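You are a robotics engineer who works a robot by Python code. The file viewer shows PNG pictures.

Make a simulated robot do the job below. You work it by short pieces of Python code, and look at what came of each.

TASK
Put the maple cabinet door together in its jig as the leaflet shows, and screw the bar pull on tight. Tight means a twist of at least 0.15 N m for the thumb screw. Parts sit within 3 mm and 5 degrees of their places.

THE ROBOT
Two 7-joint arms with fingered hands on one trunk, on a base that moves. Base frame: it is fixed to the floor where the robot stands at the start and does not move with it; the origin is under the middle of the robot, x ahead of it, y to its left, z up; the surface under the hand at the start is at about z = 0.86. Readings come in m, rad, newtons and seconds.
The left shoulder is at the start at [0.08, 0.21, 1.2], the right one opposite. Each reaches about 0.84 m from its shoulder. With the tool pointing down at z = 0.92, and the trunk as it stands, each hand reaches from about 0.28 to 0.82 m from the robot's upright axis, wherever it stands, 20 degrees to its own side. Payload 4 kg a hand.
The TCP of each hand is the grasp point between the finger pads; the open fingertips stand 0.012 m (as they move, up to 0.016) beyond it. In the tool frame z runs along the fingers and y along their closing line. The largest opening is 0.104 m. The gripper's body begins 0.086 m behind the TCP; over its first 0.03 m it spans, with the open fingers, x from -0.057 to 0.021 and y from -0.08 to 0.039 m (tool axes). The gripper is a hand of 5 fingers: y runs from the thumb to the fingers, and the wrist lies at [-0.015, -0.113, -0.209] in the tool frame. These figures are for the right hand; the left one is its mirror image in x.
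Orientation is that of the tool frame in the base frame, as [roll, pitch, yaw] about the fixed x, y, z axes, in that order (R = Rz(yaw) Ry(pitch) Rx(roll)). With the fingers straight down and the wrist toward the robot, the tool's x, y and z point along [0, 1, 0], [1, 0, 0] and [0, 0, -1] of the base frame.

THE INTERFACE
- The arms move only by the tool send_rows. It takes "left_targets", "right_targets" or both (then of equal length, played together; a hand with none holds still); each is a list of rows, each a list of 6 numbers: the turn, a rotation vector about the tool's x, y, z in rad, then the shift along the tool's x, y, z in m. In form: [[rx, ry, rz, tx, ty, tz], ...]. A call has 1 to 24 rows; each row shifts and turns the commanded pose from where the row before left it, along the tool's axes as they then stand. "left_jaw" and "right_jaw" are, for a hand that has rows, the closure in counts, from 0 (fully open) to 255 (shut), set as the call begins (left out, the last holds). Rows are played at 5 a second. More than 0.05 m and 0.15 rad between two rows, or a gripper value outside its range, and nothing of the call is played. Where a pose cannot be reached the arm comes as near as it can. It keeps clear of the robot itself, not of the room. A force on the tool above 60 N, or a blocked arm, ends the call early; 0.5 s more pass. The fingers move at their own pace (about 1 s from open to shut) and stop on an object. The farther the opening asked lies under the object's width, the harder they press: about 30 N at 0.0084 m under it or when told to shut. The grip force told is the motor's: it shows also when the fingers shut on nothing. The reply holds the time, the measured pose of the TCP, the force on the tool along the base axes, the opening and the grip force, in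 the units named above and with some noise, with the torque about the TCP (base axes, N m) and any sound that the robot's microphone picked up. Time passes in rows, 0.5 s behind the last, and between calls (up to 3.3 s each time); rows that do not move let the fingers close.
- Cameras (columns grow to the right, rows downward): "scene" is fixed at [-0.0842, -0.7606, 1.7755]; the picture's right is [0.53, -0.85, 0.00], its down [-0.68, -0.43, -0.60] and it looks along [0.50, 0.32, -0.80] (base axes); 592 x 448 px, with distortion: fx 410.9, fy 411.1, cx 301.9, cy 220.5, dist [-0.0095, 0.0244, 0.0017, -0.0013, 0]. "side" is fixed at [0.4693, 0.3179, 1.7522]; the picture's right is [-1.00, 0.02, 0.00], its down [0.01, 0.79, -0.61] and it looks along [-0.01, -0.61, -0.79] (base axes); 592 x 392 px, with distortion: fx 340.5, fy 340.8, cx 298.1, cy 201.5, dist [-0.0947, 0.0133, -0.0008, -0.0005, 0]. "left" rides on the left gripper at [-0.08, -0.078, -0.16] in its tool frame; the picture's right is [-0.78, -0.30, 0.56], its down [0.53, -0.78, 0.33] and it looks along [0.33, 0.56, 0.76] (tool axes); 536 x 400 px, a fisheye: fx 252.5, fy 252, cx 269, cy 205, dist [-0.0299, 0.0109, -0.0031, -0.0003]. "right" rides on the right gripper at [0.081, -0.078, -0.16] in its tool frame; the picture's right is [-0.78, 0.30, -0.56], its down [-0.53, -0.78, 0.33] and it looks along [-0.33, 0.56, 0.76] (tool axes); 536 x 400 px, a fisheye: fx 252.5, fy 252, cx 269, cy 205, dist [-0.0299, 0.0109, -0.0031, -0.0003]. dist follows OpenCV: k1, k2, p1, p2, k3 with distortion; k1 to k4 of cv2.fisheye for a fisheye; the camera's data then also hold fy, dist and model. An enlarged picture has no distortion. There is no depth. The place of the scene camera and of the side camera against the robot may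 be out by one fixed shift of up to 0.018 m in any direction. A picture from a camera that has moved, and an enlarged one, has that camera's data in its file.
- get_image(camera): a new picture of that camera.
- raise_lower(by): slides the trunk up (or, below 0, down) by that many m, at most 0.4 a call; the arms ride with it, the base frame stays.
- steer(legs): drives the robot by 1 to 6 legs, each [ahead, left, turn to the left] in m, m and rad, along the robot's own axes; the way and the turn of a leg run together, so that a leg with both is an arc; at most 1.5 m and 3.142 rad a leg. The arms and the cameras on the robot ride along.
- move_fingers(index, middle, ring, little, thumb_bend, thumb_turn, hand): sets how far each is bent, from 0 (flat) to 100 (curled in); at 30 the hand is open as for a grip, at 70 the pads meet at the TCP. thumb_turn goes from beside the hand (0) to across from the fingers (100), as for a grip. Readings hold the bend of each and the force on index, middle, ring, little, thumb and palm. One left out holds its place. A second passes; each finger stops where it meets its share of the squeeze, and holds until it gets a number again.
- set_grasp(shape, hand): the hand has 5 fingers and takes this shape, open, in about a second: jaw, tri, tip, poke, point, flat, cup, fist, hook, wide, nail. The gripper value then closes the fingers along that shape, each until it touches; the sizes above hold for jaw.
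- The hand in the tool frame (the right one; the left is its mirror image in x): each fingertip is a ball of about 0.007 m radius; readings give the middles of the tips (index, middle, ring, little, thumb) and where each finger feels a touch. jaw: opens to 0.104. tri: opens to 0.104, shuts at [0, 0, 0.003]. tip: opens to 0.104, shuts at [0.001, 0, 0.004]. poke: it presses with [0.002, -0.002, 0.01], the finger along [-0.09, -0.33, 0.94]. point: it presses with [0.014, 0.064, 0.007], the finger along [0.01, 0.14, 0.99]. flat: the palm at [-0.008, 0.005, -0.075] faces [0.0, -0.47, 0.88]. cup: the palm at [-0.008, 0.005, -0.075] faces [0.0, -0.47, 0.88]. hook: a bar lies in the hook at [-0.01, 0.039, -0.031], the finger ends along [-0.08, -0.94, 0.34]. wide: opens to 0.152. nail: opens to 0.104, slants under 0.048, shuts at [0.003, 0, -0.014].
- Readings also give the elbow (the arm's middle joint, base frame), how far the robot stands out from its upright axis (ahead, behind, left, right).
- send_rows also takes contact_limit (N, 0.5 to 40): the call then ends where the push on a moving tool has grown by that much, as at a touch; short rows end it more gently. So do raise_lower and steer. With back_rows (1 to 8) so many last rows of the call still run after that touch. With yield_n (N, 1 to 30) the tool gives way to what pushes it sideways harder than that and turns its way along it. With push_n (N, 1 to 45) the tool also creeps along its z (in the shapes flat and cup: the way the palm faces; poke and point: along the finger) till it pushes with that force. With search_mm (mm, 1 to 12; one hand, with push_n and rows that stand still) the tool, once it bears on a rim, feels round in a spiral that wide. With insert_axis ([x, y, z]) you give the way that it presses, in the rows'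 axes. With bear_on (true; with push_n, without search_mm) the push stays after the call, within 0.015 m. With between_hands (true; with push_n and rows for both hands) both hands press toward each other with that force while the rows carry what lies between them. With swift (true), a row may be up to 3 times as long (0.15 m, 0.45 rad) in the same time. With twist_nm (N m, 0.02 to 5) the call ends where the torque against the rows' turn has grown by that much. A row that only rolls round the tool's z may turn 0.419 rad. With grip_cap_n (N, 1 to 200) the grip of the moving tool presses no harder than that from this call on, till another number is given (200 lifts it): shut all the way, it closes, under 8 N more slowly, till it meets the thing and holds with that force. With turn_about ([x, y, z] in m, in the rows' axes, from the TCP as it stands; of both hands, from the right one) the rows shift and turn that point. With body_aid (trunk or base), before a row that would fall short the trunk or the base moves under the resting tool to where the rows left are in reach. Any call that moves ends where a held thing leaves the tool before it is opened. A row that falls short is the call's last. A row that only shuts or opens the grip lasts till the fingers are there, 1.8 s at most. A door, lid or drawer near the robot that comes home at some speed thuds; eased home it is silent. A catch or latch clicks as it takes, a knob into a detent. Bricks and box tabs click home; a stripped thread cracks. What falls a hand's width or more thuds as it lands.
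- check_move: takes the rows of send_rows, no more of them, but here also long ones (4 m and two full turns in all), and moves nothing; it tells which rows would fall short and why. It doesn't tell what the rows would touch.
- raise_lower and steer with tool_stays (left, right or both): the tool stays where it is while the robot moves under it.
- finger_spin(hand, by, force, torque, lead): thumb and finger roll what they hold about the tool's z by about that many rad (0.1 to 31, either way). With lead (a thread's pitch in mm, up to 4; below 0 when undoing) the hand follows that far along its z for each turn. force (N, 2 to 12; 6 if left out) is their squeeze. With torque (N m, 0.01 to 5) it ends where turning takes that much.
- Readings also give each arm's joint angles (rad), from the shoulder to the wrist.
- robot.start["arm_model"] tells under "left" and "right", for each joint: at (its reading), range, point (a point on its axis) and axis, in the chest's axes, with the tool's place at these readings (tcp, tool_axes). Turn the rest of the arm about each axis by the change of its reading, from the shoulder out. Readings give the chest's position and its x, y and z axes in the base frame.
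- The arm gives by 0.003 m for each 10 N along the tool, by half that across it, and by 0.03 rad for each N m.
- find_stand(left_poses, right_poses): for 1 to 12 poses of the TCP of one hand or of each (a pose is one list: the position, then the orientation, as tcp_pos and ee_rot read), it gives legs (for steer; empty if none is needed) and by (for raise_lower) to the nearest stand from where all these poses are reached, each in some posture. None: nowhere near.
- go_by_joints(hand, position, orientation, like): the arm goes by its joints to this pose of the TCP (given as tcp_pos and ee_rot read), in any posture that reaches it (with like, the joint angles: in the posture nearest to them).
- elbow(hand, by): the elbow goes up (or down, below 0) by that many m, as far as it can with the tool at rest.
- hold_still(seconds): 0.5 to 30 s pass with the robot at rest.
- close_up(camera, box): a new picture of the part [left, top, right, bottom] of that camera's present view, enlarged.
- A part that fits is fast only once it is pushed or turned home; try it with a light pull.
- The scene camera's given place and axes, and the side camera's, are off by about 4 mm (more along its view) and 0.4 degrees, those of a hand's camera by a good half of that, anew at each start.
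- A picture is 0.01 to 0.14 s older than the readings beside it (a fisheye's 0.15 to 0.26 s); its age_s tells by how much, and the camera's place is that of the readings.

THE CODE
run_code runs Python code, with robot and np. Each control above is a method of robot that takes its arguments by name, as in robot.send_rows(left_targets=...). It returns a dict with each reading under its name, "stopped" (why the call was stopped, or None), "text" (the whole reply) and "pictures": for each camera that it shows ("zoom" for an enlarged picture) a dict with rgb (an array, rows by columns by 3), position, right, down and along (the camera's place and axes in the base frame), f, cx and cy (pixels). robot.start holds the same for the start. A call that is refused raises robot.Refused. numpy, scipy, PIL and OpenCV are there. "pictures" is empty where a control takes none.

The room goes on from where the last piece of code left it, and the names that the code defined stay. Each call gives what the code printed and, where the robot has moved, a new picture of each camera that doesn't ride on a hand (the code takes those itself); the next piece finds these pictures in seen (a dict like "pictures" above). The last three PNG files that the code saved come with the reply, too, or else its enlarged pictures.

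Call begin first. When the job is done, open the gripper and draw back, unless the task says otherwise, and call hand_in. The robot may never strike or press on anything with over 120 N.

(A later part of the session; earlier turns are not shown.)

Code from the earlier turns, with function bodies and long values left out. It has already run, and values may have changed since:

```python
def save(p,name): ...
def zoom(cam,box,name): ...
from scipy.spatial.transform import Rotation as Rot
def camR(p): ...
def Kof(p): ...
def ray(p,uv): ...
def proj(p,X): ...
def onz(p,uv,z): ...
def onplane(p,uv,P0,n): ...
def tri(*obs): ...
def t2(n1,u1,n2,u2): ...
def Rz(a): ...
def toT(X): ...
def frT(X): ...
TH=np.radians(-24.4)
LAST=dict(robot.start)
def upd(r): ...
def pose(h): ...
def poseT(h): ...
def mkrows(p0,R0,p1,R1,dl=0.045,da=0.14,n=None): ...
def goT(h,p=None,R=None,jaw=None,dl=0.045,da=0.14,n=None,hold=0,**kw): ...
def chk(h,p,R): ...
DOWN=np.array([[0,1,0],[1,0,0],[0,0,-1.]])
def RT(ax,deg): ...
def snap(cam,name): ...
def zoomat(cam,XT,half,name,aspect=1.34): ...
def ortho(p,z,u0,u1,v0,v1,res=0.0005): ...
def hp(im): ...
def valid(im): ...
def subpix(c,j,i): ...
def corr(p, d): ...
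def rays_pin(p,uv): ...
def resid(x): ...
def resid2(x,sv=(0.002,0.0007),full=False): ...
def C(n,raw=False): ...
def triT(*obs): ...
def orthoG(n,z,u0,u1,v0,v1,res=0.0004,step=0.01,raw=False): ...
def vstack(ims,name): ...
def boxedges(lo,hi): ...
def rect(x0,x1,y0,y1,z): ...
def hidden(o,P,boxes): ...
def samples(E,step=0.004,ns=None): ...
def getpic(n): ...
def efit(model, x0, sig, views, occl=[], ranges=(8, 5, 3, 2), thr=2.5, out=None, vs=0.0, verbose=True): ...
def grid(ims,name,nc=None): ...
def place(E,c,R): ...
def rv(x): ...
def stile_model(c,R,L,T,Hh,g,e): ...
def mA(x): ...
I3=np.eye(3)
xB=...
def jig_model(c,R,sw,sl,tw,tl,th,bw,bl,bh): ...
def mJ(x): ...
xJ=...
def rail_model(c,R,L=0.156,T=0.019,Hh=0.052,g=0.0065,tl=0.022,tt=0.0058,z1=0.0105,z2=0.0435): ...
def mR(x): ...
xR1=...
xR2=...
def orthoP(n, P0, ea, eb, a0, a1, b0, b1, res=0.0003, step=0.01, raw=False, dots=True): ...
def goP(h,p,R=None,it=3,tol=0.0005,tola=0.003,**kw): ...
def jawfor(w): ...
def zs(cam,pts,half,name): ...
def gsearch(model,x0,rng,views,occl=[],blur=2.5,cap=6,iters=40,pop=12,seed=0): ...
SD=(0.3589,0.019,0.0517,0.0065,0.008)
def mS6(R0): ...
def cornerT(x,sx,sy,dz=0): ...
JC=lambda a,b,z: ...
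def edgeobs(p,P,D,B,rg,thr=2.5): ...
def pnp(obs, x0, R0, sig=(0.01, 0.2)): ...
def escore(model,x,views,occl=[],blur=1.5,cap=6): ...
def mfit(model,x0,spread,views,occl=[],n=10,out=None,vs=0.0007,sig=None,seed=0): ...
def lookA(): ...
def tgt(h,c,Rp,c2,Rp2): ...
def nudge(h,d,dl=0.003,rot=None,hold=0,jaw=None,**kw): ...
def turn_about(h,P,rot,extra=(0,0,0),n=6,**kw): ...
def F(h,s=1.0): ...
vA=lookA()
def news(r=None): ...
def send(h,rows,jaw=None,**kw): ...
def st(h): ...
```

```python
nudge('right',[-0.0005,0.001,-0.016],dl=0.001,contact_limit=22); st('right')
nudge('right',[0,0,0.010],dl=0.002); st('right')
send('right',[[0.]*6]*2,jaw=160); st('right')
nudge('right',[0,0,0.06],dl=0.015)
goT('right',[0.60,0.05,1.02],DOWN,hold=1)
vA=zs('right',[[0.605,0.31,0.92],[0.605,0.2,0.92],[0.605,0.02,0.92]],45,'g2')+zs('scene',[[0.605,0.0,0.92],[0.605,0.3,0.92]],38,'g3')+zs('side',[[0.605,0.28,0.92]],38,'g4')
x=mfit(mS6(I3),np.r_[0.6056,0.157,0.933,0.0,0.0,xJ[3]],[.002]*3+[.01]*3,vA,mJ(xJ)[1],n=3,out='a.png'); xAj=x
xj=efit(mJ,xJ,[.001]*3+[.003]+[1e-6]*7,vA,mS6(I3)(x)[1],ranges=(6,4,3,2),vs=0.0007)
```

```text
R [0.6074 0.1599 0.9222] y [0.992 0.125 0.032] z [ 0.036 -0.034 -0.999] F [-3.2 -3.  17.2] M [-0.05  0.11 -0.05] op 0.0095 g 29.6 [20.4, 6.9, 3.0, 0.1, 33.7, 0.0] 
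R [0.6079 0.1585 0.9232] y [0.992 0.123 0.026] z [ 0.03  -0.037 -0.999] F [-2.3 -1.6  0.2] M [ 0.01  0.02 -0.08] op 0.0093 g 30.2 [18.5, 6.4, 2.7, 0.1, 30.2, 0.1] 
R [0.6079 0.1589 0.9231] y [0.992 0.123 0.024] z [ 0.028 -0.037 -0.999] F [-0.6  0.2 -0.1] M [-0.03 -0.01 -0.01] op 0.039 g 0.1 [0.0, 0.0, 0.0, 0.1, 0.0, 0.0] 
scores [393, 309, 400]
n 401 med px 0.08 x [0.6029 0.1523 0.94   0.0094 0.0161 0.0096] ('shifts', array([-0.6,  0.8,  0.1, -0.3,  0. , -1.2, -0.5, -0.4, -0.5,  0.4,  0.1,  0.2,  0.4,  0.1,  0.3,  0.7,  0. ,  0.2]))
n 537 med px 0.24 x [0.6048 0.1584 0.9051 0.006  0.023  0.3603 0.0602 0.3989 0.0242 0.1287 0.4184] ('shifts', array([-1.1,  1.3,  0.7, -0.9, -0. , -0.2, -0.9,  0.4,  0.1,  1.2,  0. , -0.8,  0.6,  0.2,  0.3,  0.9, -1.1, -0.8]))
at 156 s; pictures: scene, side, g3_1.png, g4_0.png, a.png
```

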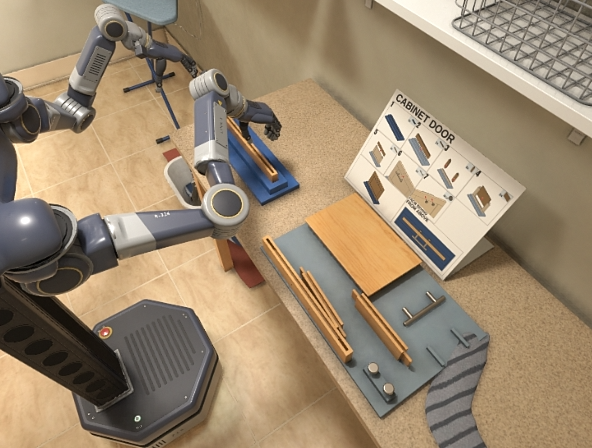

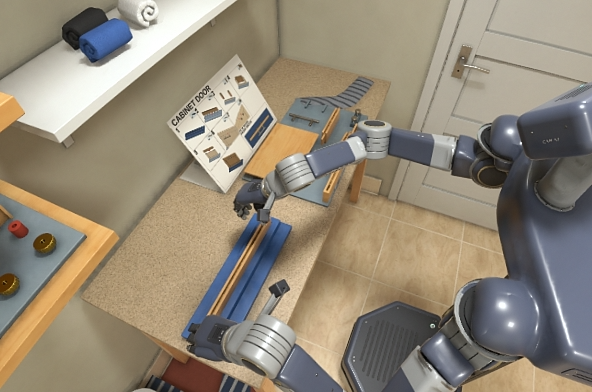

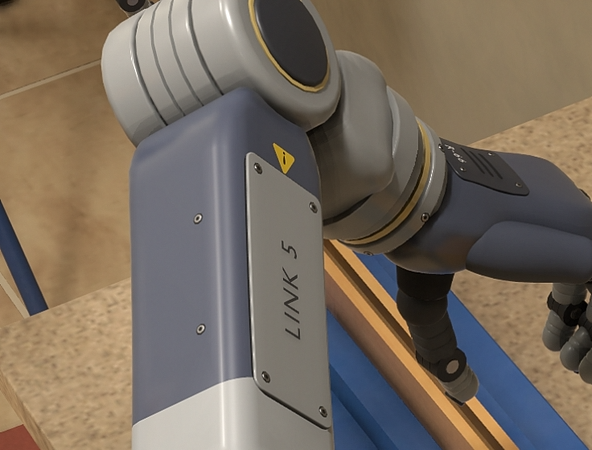

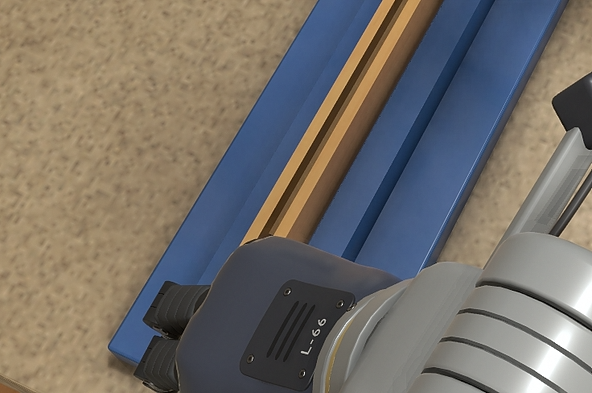

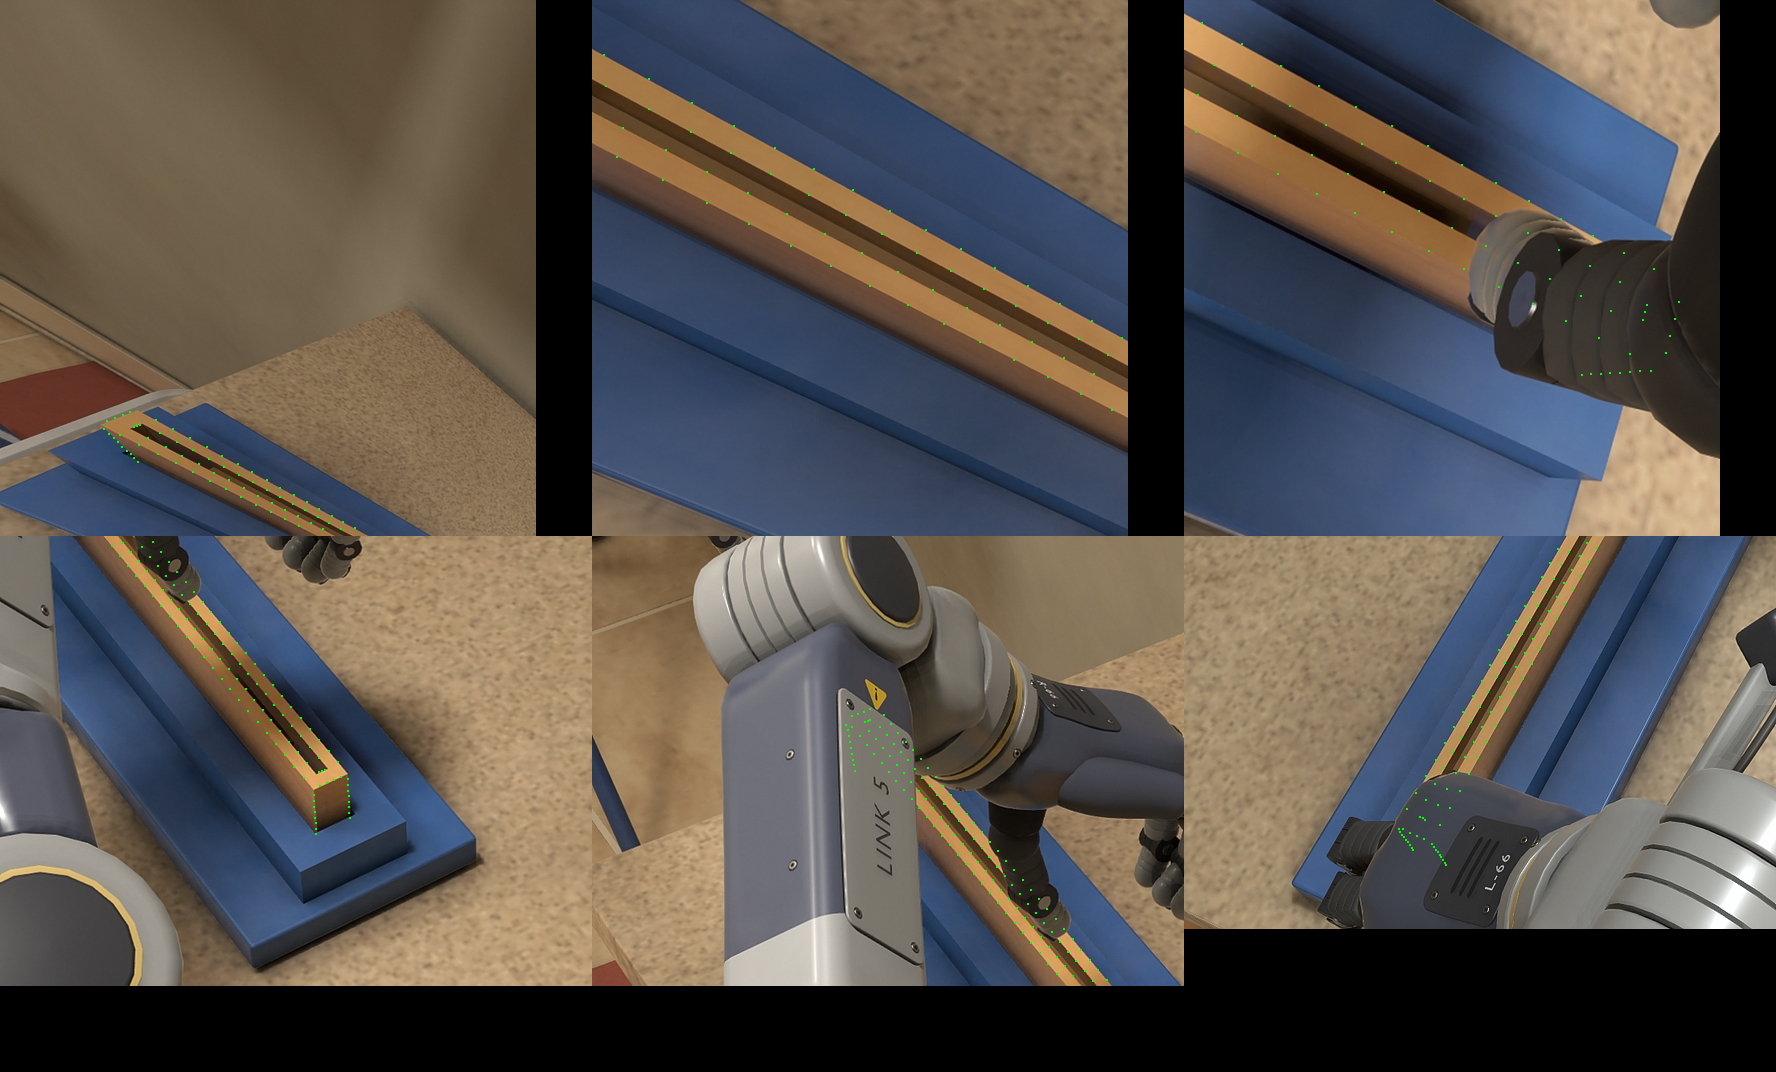

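```python
goT('right',[0.56,-0.12,1.03],DOWN,hold=1)
goT('left',[0.56,0.34,1.0],RT('y',-15)@DOWN,hold=2)
def mJA(x):
    R=Rz(x[3]); E,B=jig_model(x[:3],R,*xJ[4:],0.018); E=E[:-4]
    E2,B2=stile_model(x[:3]+R@np.array([x[6],x[7],x[4]]),R@rv([x[5],0,0]),*SD)
    return E+E2,B+B2
vA=zs('right',[[0.605,0.0,0.92],[0.605,0.1,0.92]],40,'g2')+zs('scene',[[0.605,0.0,0.92],[0.605,0.3,0.92]],38,'g3')+zs('left',[[0.605,0.29,0.92],[0.605,0.19,0.92]],40,'g4')
xJA=mfit(mJA,[0.605,0.158,0.9058,0.006,0.0265,0,0,0],[.001,.001,.001,.003,.002,.004,.0003,.0005],vA,n=3,out='a.png')
```

```text
scores [698, 697, 696]
n 752 med px 0.24 x [ 0.6054  0.1564  0.9058  0.007   0.0284  0.0007  0.0003 -0.0006] ('shifts', array([-0.6, -0.7, -0.2, -0.6, -0. , -0.1, -0.1,  0.7,  0.2,  0.4,  0.3,  0.1,  0.6,  0. , -0.5,  0.6,  0. , -0.2]))
at 159 s; pictures: scene, side, g4_0.png, g4_1.png, a.png
```

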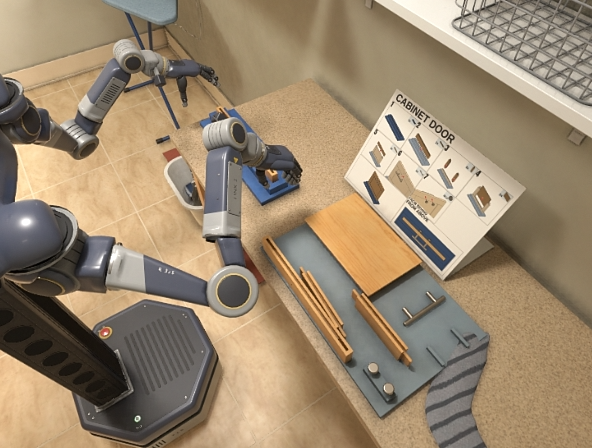

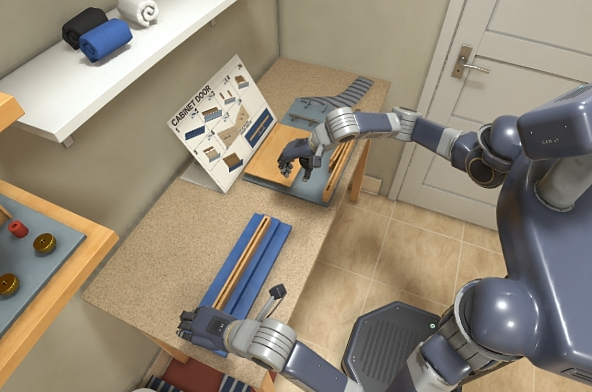

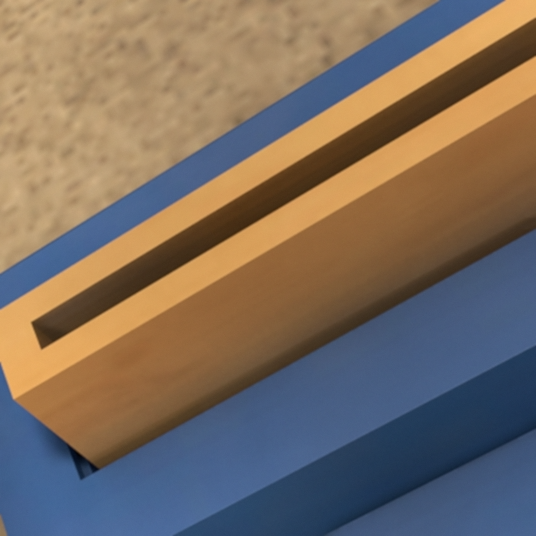

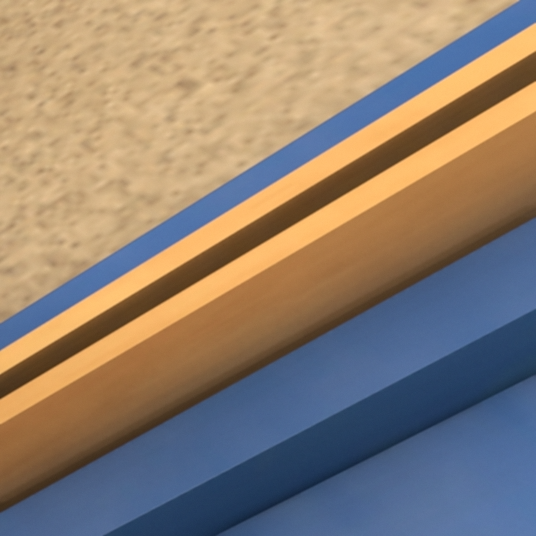

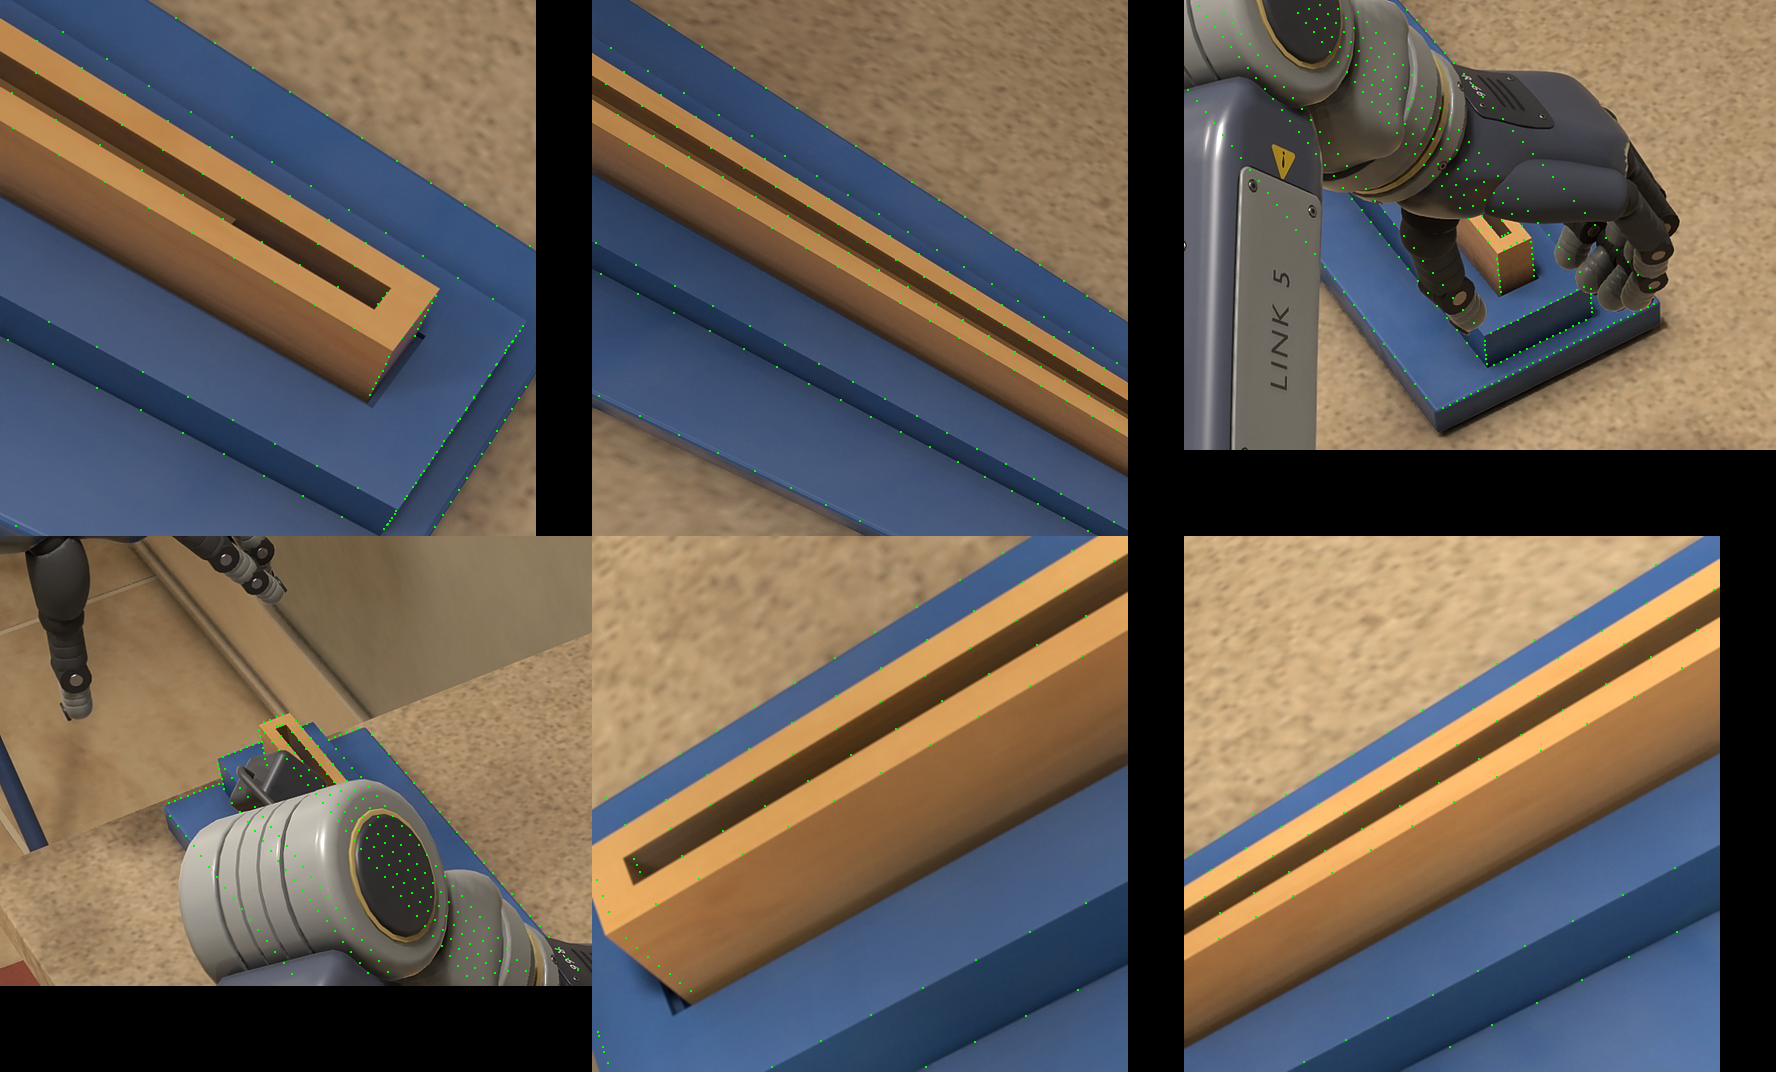

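```python
goT('left',[0.47,0.36,1.06],DOWN)
goT('right',[0.56,-0.50,1.03],DOWN)
r=upd(robot.set_grasp(shape='tri',hand='right')); news(); print(LAST['right_fingertips'],LAST['right_bend'])
for j in(160,205):
    send('right',[[0.]*6],jaw=j); print(j,LAST['right_opening'],LAST['right_fingertips'],LAST['right_bend'])
send('right',[[0.]*6],jaw=150)
vR=zs('right',[[0.51,-0.34,0.92],[0.51,-0.46,0.92],[0.58,-0.45,0.92]],35,'g2')+zs('scene',[[0.52,-0.41,0.92],[0.585,-0.53,0.92]],38,'g3')
RD=(0.1555,0.019,0.0517,0.0067,0.0245,0.006,0.0108,0.043)
def mR4(x): return rail_model(x[:3],Rz(x[3]),*RD)
xR1b=mfit(mR4,xR1[:4]+[0.003,0,0.001,-0.05],[.003,.002,.0005,.04],vR,mA(xB)[1],n=8,out='a.png')
```

```text
[[0.0093, 0.0585, 0.0028], [-0.009, 0.0587, 0.0044], [-0.0263, -0.0056, -0.0521], [-0.0358, -0.0096, -0.0561], [-0.0001, -0.059, 0.0014]] [30.0, 30.0, 93.0, 93.0, 30.0, 97.0]
160 0.039 [[0.0088, 0.026, 0.0042], [-0.0091, 0.0268, 0.0037], [-0.0255, -0.0069, -0.0566], [-0.0376, -0.0074, -0.0615], [-0.0003, -0.0268, 0.0039]] [55.0, 55.0, 95.0, 96.0, 55.0, 100.0]
205 0.0194 [[0.0092, 0.0169, 0.0044], [-0.0093, 0.0164, 0.0038], [-0.0255, -0.0069, -0.0566], [-0.0356, -0.0084, -0.0626], [-0.0002, -0.0169, 0.0034]] [62.0, 62.0, 95.0, 96.0, 62.0, 100.0]
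scores [264, 200, 265, 247, 300, 234, 379, 378]
n 348 med px 0.33 x [ 0.5058 -0.4051  0.9235 -0.0627] ('shifts', array([-0.1, -0.9, -0.7, -0.1,  0.3, -0.4, -0. , -0. , -0. ,  0.1,  0.3, -0.1,  0.1,  0.4,  0.1]))
at 168 s; pictures: scene, side, g3_0.png, g3_1.png, a.png
```

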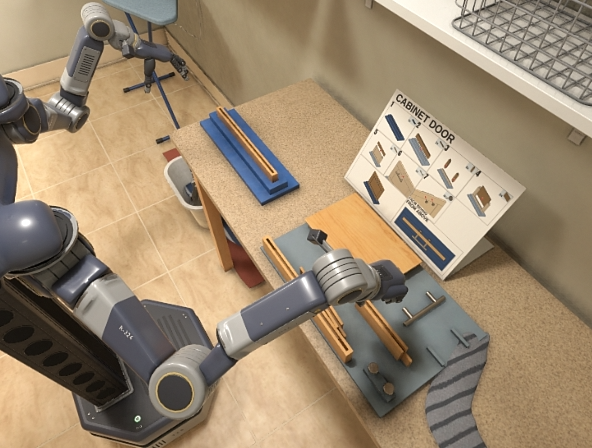

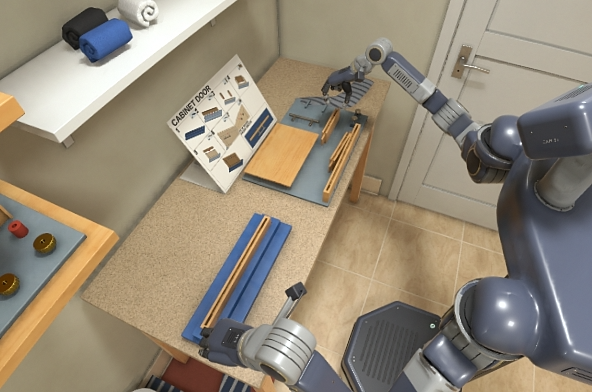

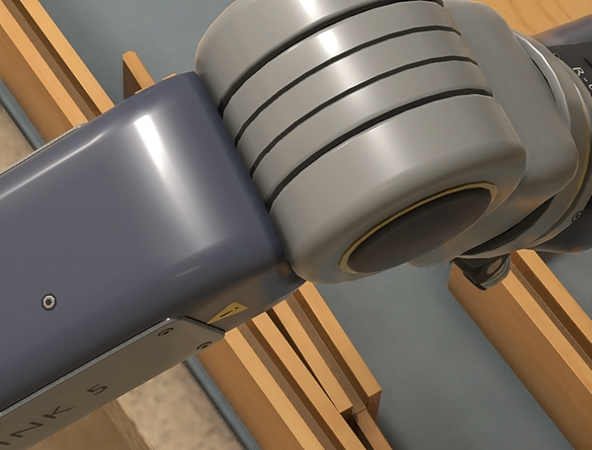

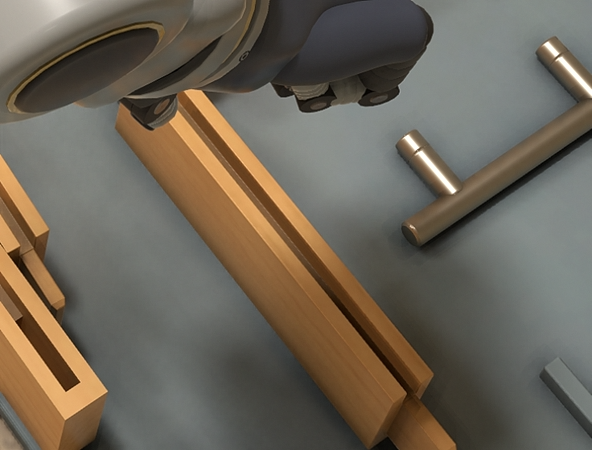

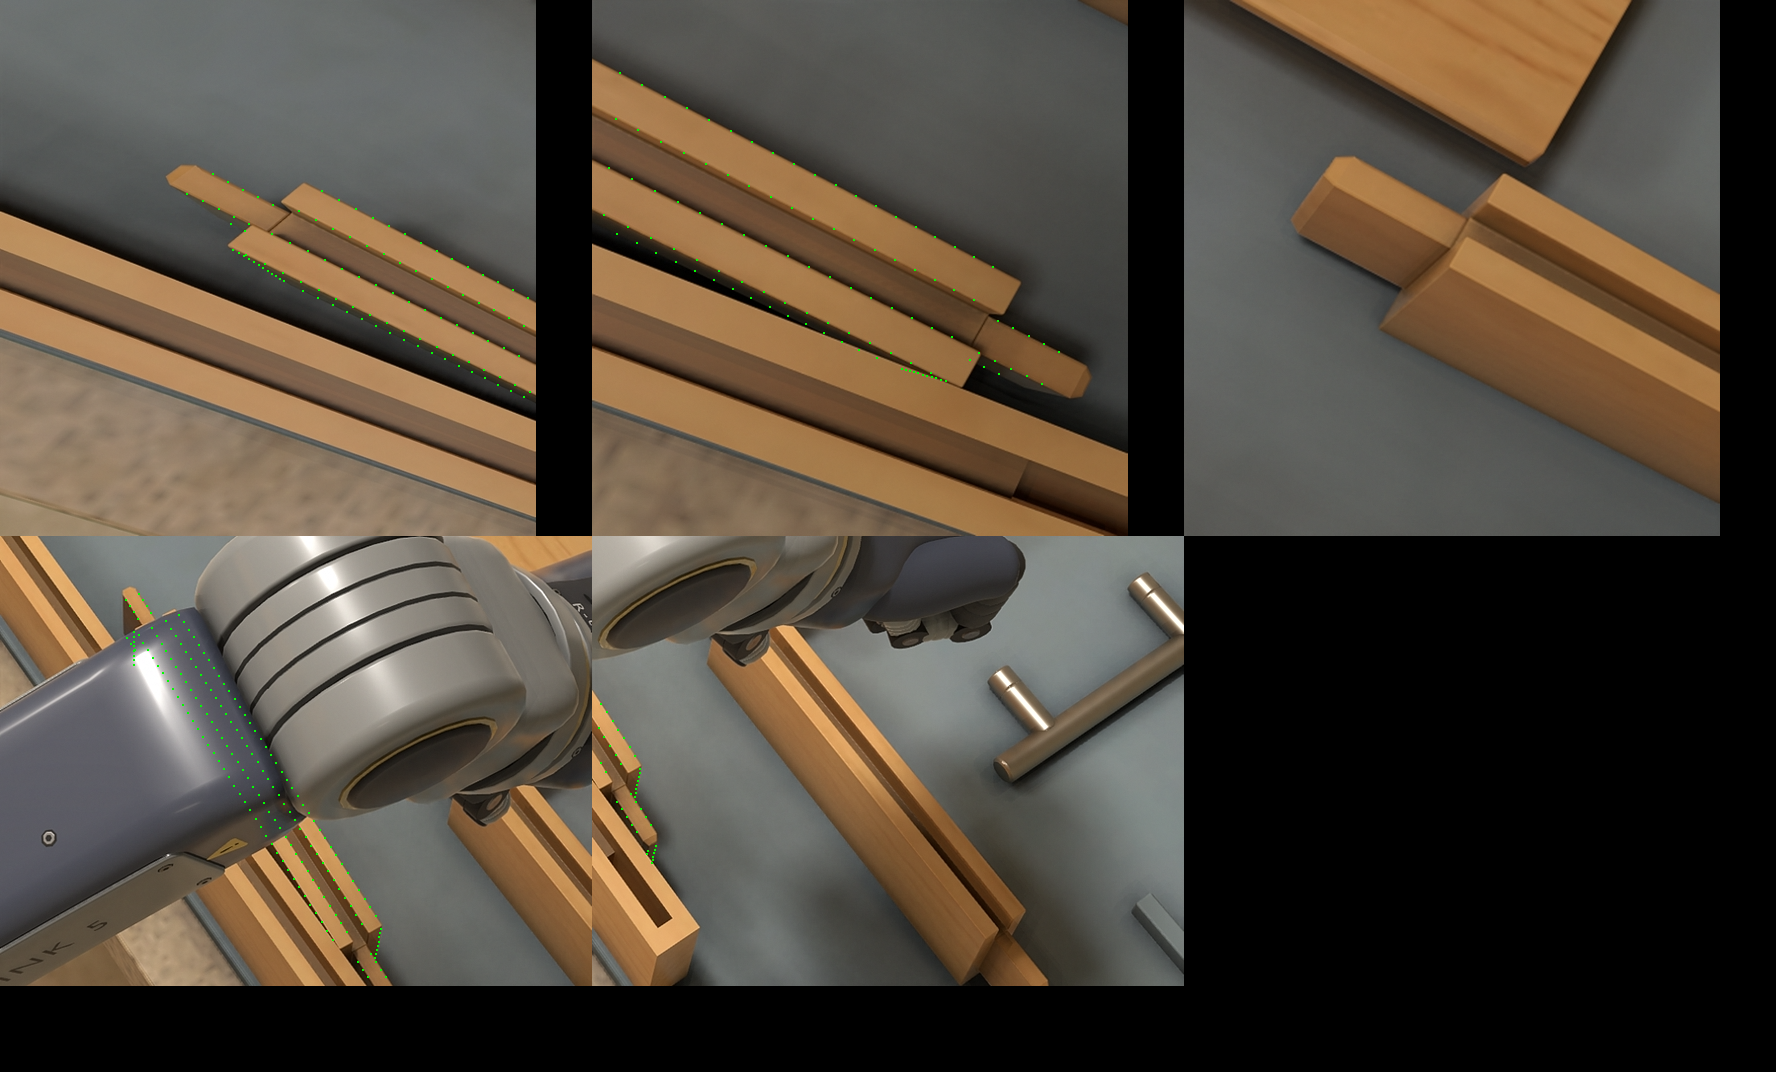

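```python
def fing(h,**kw):
    r=upd(robot.move_fingers(hand=h,**kw)); news(r); print(LAST[h+'_bend'],LAST[h+'_fingertips'],LAST[h+'_finger forces'],LAST[h+'_opening'],LAST[h+'_grasp_force']); return r
fing('right',index=53,middle=53,thumb_bend=53,ring=55,little=55)
def P6(p,R): return [float(v) for v in list(frT(p))+list(Rot.from_matrix(Rz(TH)@R).as_euler('xyz'))]
xR2b=mfit(mR4,xR2[:4],[.002,.002,.0005,.01],vR,[],n=2)
a=40
pp=[0.584,-0.526,0.907]; Rp=RT('x',a)@DOWN
pf=[0.606,0.011,1.012]; Rf=RT('x',a-90)@DOWN
print(chk('right',pp,Rp)['text']); print(chk('right',pf,Rf)['text'])
print(robot.find_stand(right_poses=[P6(pp,Rp),P6(pf,Rf),P6(np.array(pf)+[0,0,0.05],Rf)])['text'])
print(robot.find_stand(right_poses=[P6(pp,Rp)])['text'])
print(robot.find_stand(right_poses=[P6(pf,Rf)])['text'])
```

```text
[54.0, 53.0, 77.0, 79.0, 53.0, 100.0] [[0.0058, 0.0293, 0.0038], [-0.0112, 0.0282, 0.0045], [-0.027, 0.0068, -0.0262], [-0.039, 0.0012, -0.0364], [0.0003, -0.0303, 0.0033]] [0.0, 0.0, 0.0, 0.0, 0.0, 0.1] 0.0439 0.0
scores [390, 232]
n 399 med px 0.24 x [ 0.5841 -0.5255  0.9239  0.0054] ('shifts', array([-0. ,  0. ,  0. ,  0. ,  0. ,  0. ,  0.1, -1. ,  0. , -0.1,  0.3, -0. ,  0. ,  0.8, -0.4]))
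right hand would fall short: row 5 (row 5: joint 4 at its end (1 is at the shoulder); short by 0.017 m and 0.087 rad; no clear posture reaches the last pose from here; it does with the base 0.0 m ahead and -0.1 to the left; it does with the tool turned by [-0.157, -0.367, -0.332] rad about the base axes; with body_aid the robot looks for a place from which the rows are in reach)
right fingertips at the last pose, as now bent (base frame): [[0.343, -0.725, 0.906], [0.338, -0.737, 0.895], [0.305, -0.757, 0.907], [0.294, -0.769, 0.907], [0.287, -0.706, 0.902]]
every row is in reach
right fingertips at the last pose, as now bent (base frame): [[0.58, -0.249, 1.0], [0.576, -0.259, 1.014], [0.561, -0.239, 1.045], [0.556, -0.236, 1.061], [0.525, -0.228, 1.006]]
legs: [[0.15, -0.075, 0.0], [0.0, 0.0, 0.262]]
by: 0.0
legs: [[0.15, -0.075, 0.0]]
by: 0.0
legs: [[0.075, 0.075, 0.0]]
by: 0.0
at 169 s; pictures: scene, side
```

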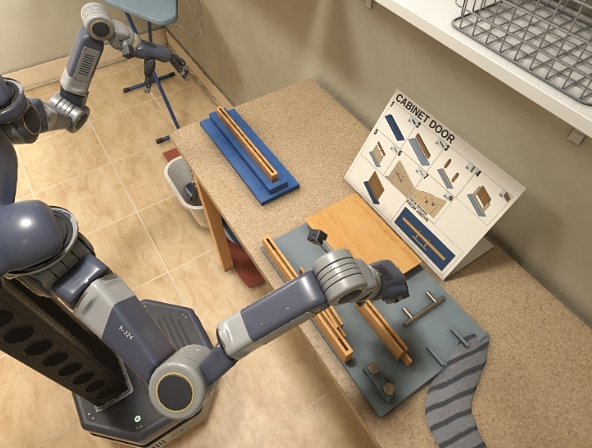

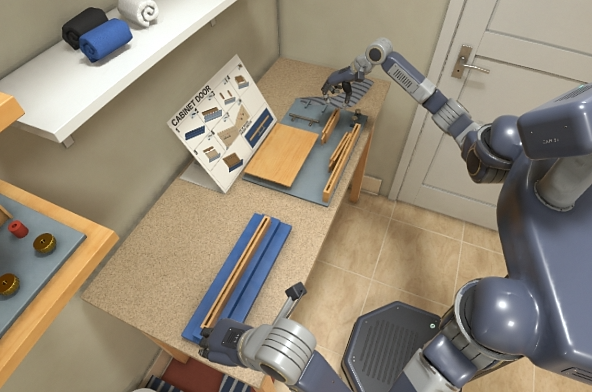

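```python
goT('left',[0.36,0.36,1.10],DOWN)
goT('right',[0.47,-0.42,1.05],DOWN)
def baseT():
    b=LAST['robot x, y, heading']; return np.r_[toT([b[0],b[1],0])[:2],b[2]-TH]
def drive(u,v,yaw=0.0,**kw):
    b=baseT(); d=Rz(b[2]).T@np.array([u-b[0],v-b[1],0]); legs=[[float(d[0]),float(d[1]),0.0]]
    if abs(yaw-b[2])>0.02: legs.append([0.0,0.0,float(yaw-b[2])])
    r=upd(robot.steer(legs=legs,**kw)); news(r); print('base',baseT()); return r
drive(0.12,-0.12); st('right'); print(LAST['right_fingertips'],LAST['right_bend'])
print(chk('right',pp,Rp)['text'])
vR=zs('right',[[0.58,-0.45,0.92],[0.58,-0.50,0.92],[0.49,-0.51,0.92]],35,'g2')
x=mfit(mR4,xR2b,[.002,.002,.001,.01],vR,[],n=3,out='a.png')
```

```text
base [ 0.1249 -0.1239  0.0009]
R [ 0.5916 -0.5427  1.0466] y [ 1.     0.007 -0.005] z [-0.005 -0.006 -1.   ] F [ 0.1 -0.8 -0.3] M [-0.01 -0.    0.01] op 0.0437 g 0.0 [0.0, 0.0, 0.1, 0.0, 0.0, 0.0] 
[[0.0058, 0.0293, 0.0038], [-0.0112, 0.0282, 0.0045], [-0.0271, 0.0272, 0.0004], [-0.0418, 0.0288, -0.0119], [0.0003, -0.0303, 0.0033]] [54.0, 53.0, 55.0, 55.0, 53.0, 100.0]
every row is in reach
right fingertips at the last pose, as now bent (base frame): [[0.345, -0.726, 0.908], [0.34, -0.738, 0.897], [0.332, -0.75, 0.89], [0.326, -0.769, 0.89], [0.289, -0.706, 0.905]]
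scores [236, 151, 236]
n 220 med px 0.25 x [ 0.5849 -0.5255  0.9237  0.0048] ('shifts', array([ 0. , -0.2, -0. , -0. ,  0.2,  0. ,  0. ,  0. ,  0. ]))
at 174 s; pictures: scene, side, g2_1.png, g2_2.png, a.png
```

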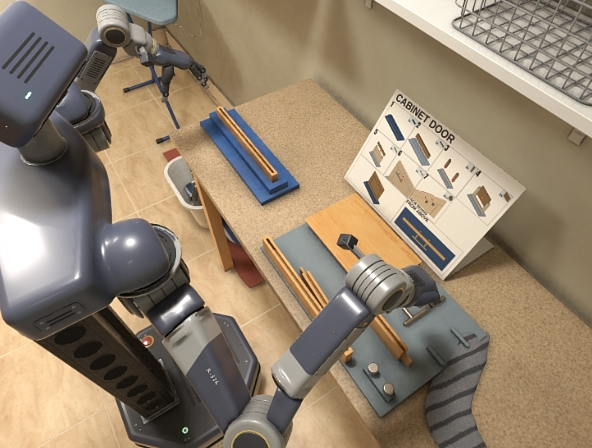

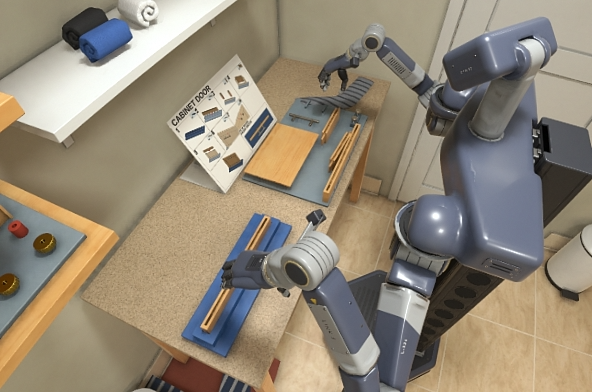

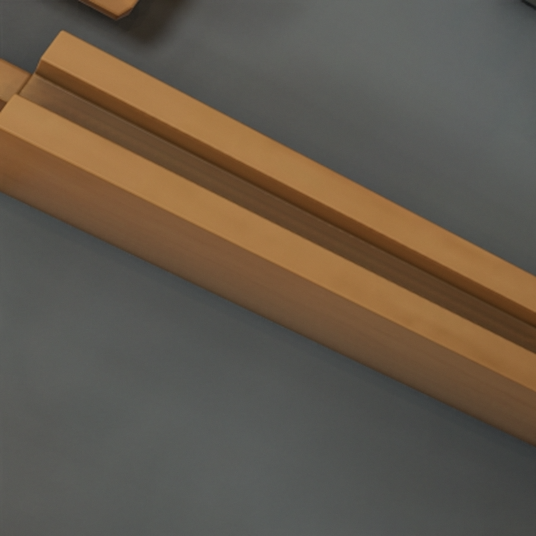

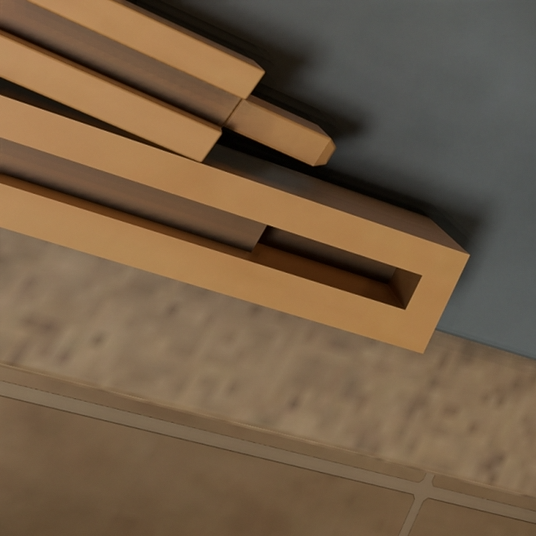

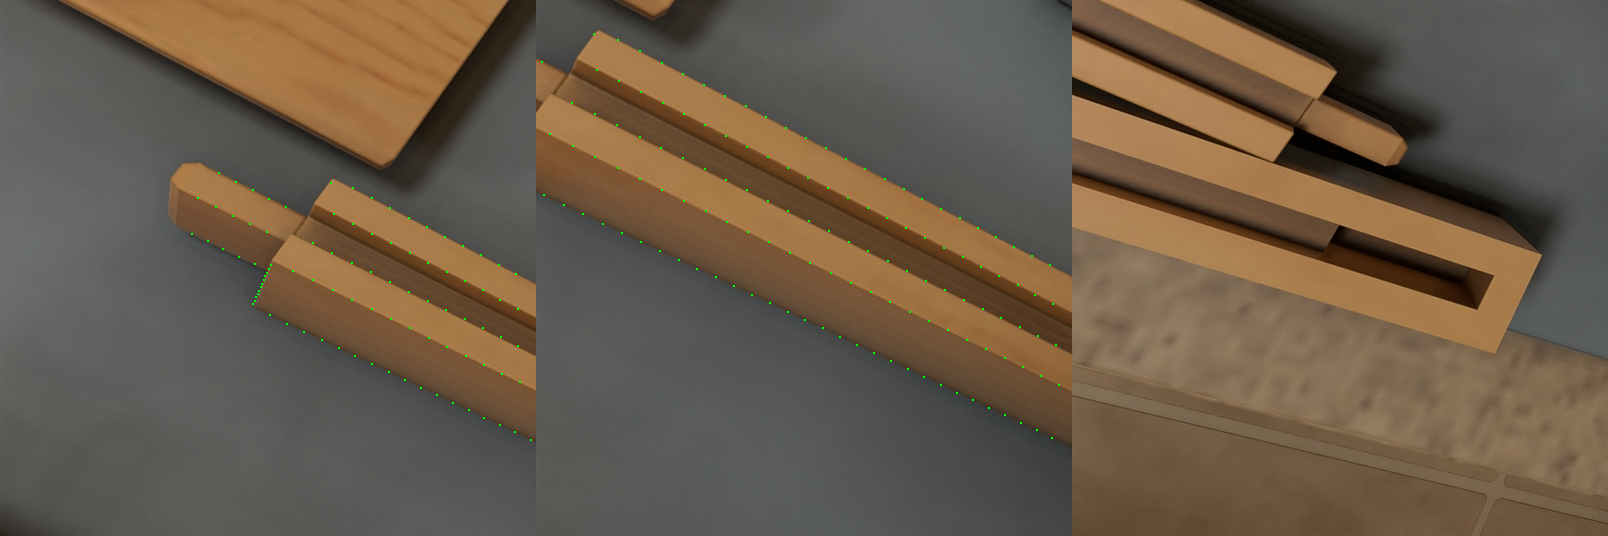

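```python
Rr=Rz(0.005); Rp=Rr@RT('x',a)@DOWN; pp=np.array([0.5845,-0.5275,0.908])
goT('right',pp+[0,0,0.05],Rp,dl=0.03,da=0.1); st('right'); print(toT(LAST['right_elbow']))
goT('right',pp,Rp,dl=0.008,contact_limit=4); st('right')
zoomat('right',pp,70,'g0',1.0); zoomat('side',pp,25,'g1',1.3)
```

```text
R [ 0.5858 -0.5274  0.9583] y [ 1.     0.007 -0.   ] z [-0.005  0.64  -0.768] F [-0.9  0.1 -0.8] M [0.05 0.02 0.  ] op 0.0437 g 0.0 [0.0, 0.0, 0.1, 0.1, 0.0, 0.0] 
[ 0.2241 -0.549   0.9946]
R [ 0.5843 -0.5257  0.9077] y [1.    0.007 0.004] z [-0.002  0.646 -0.764] F [-0.3  0.2 -0.1] M [-0.02  0.01  0.01] op 0.0437 g 0.0 [0.0, 0.0, 0.0, 0.0, 0.0, 0.0]
at 178 s; pictures: scene, side, g0.png, g1.png
```

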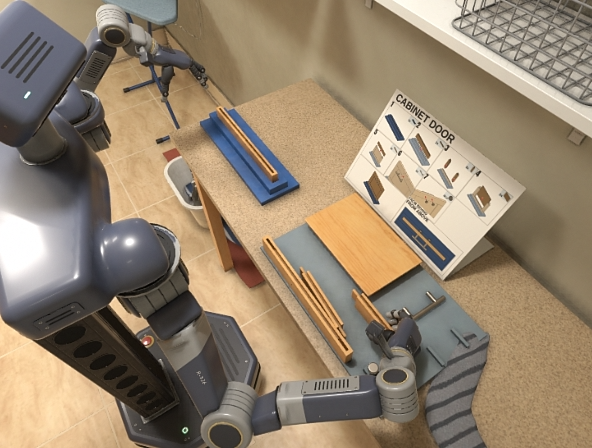

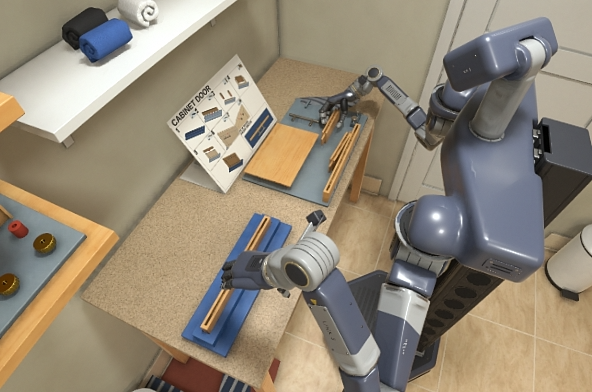

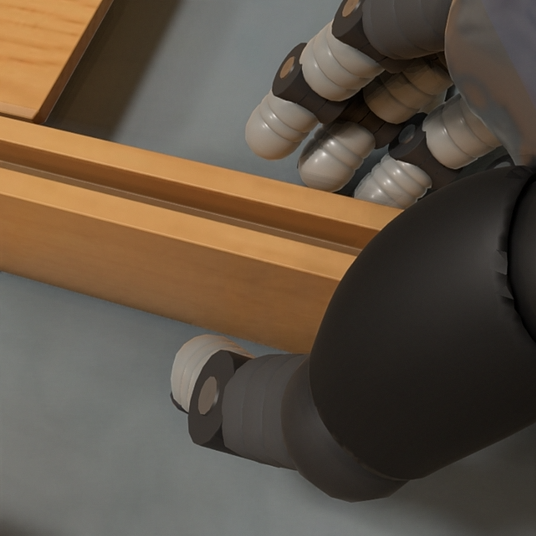

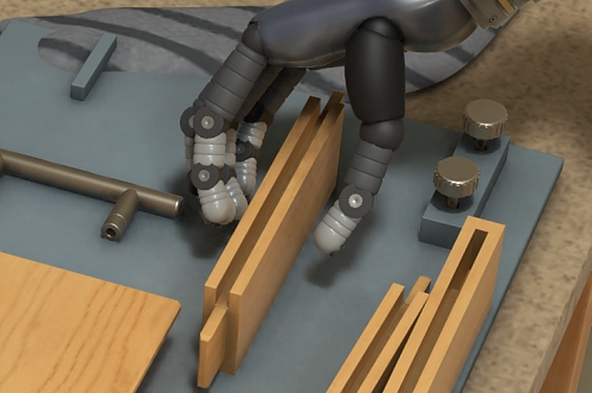

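```python
fing('right',index=60,middle=60,thumb_bend=60)
fing('right',index=72,middle=72,thumb_bend=72)
print(F('right')); st('right')
nudge('right',[0,0,0.02],dl=0.004,hold=3); st('right'); print(LAST['right_fingertips'])
p,R=poseT('right')
vR=zs('right',[p+[0,0.07,0.0],p+[0,0.03,0]],45,'g2')+zs('side',[p],25,'g3')
def mR6(R0): return lambda x: rail_model(x[:3],rv(x[3:6])@R0,*RD)
x=mfit(mR6(I3),np.r_[xR2b[:3]+[0,0,0.02],0,0,0.005],[.002]*3+[.03]*3,vR,n=8,out='a.png')
```

```text
[61.0, 60.0, 55.0, 55.0, 59.0, 100.0] [[0.0063, 0.0198, 0.0028], [-0.0114, 0.0212, 0.0036], [-0.0271, 0.0272, 0.0004], [-0.0418, 0.0288, -0.0119], [0.001, -0.021, 0.0027]] [0.1, 0.0, 0.1, 0.0, 0.0, 0.1] 0.0262 0.0
[61.0, 62.0, 55.0, 55.0, 72.0, 100.0] [[0.008, 0.0157, 0.0053], [-0.0108, 0.0156, 0.0057], [-0.0271, 0.0272, 0.0004], [-0.0418, 0.0288, -0.0119], [0.0022, -0.0121, 0.0043]] [10.2, 9.9, 0.0, 0.0, 21.4, 0.0] 0.0137 20.5
(array([-1.6223, -0.2967,  2.9   ]), array([0.0761, 0.0016, 0.02  ]))
R [ 0.5837 -0.5265  0.9091] y [1.    0.006 0.004] z [-0.001  0.647 -0.762] F [-1.6 -0.3  2.9] M [0.08 0.   0.02] op 0.0137 g 20.7 [10.0, 10.2, 0.1, 0.0, 21.3, 0.1] 
R [ 0.5832 -0.527   0.9288] y [1.    0.006 0.004] z [-0.001  0.646 -0.764] F [-0.3  0.3 -0.6] M [ 0.03 -0.03 -0.03] op 0.0138 g 20.3 [9.6, 10.7, 0.1, 0.0, 20.3, 0.0] 
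[[0.0071, 0.0171, 0.0064], [-0.0117, 0.0172, 0.0056], [-0.0271, 0.0272, 0.0004], [-0.0418, 0.0288, -0.0119], [0.0004, -0.0113, 0.0049]]
scores [422, 332, 423, 422, 422, 421, 423, 334]
n 429 med px 0.24 x [ 0.5878 -0.5253  0.9417 -0.0299  0.0357  0.0346] ('shifts', array([ 0.4,  0.3, -0.2,  0.5,  0.4, -0.5, -0.7, -0.6,  0.4]))
at 183 s; pictures: scene, side, g2_1.png, g3_0.png, a.png
```

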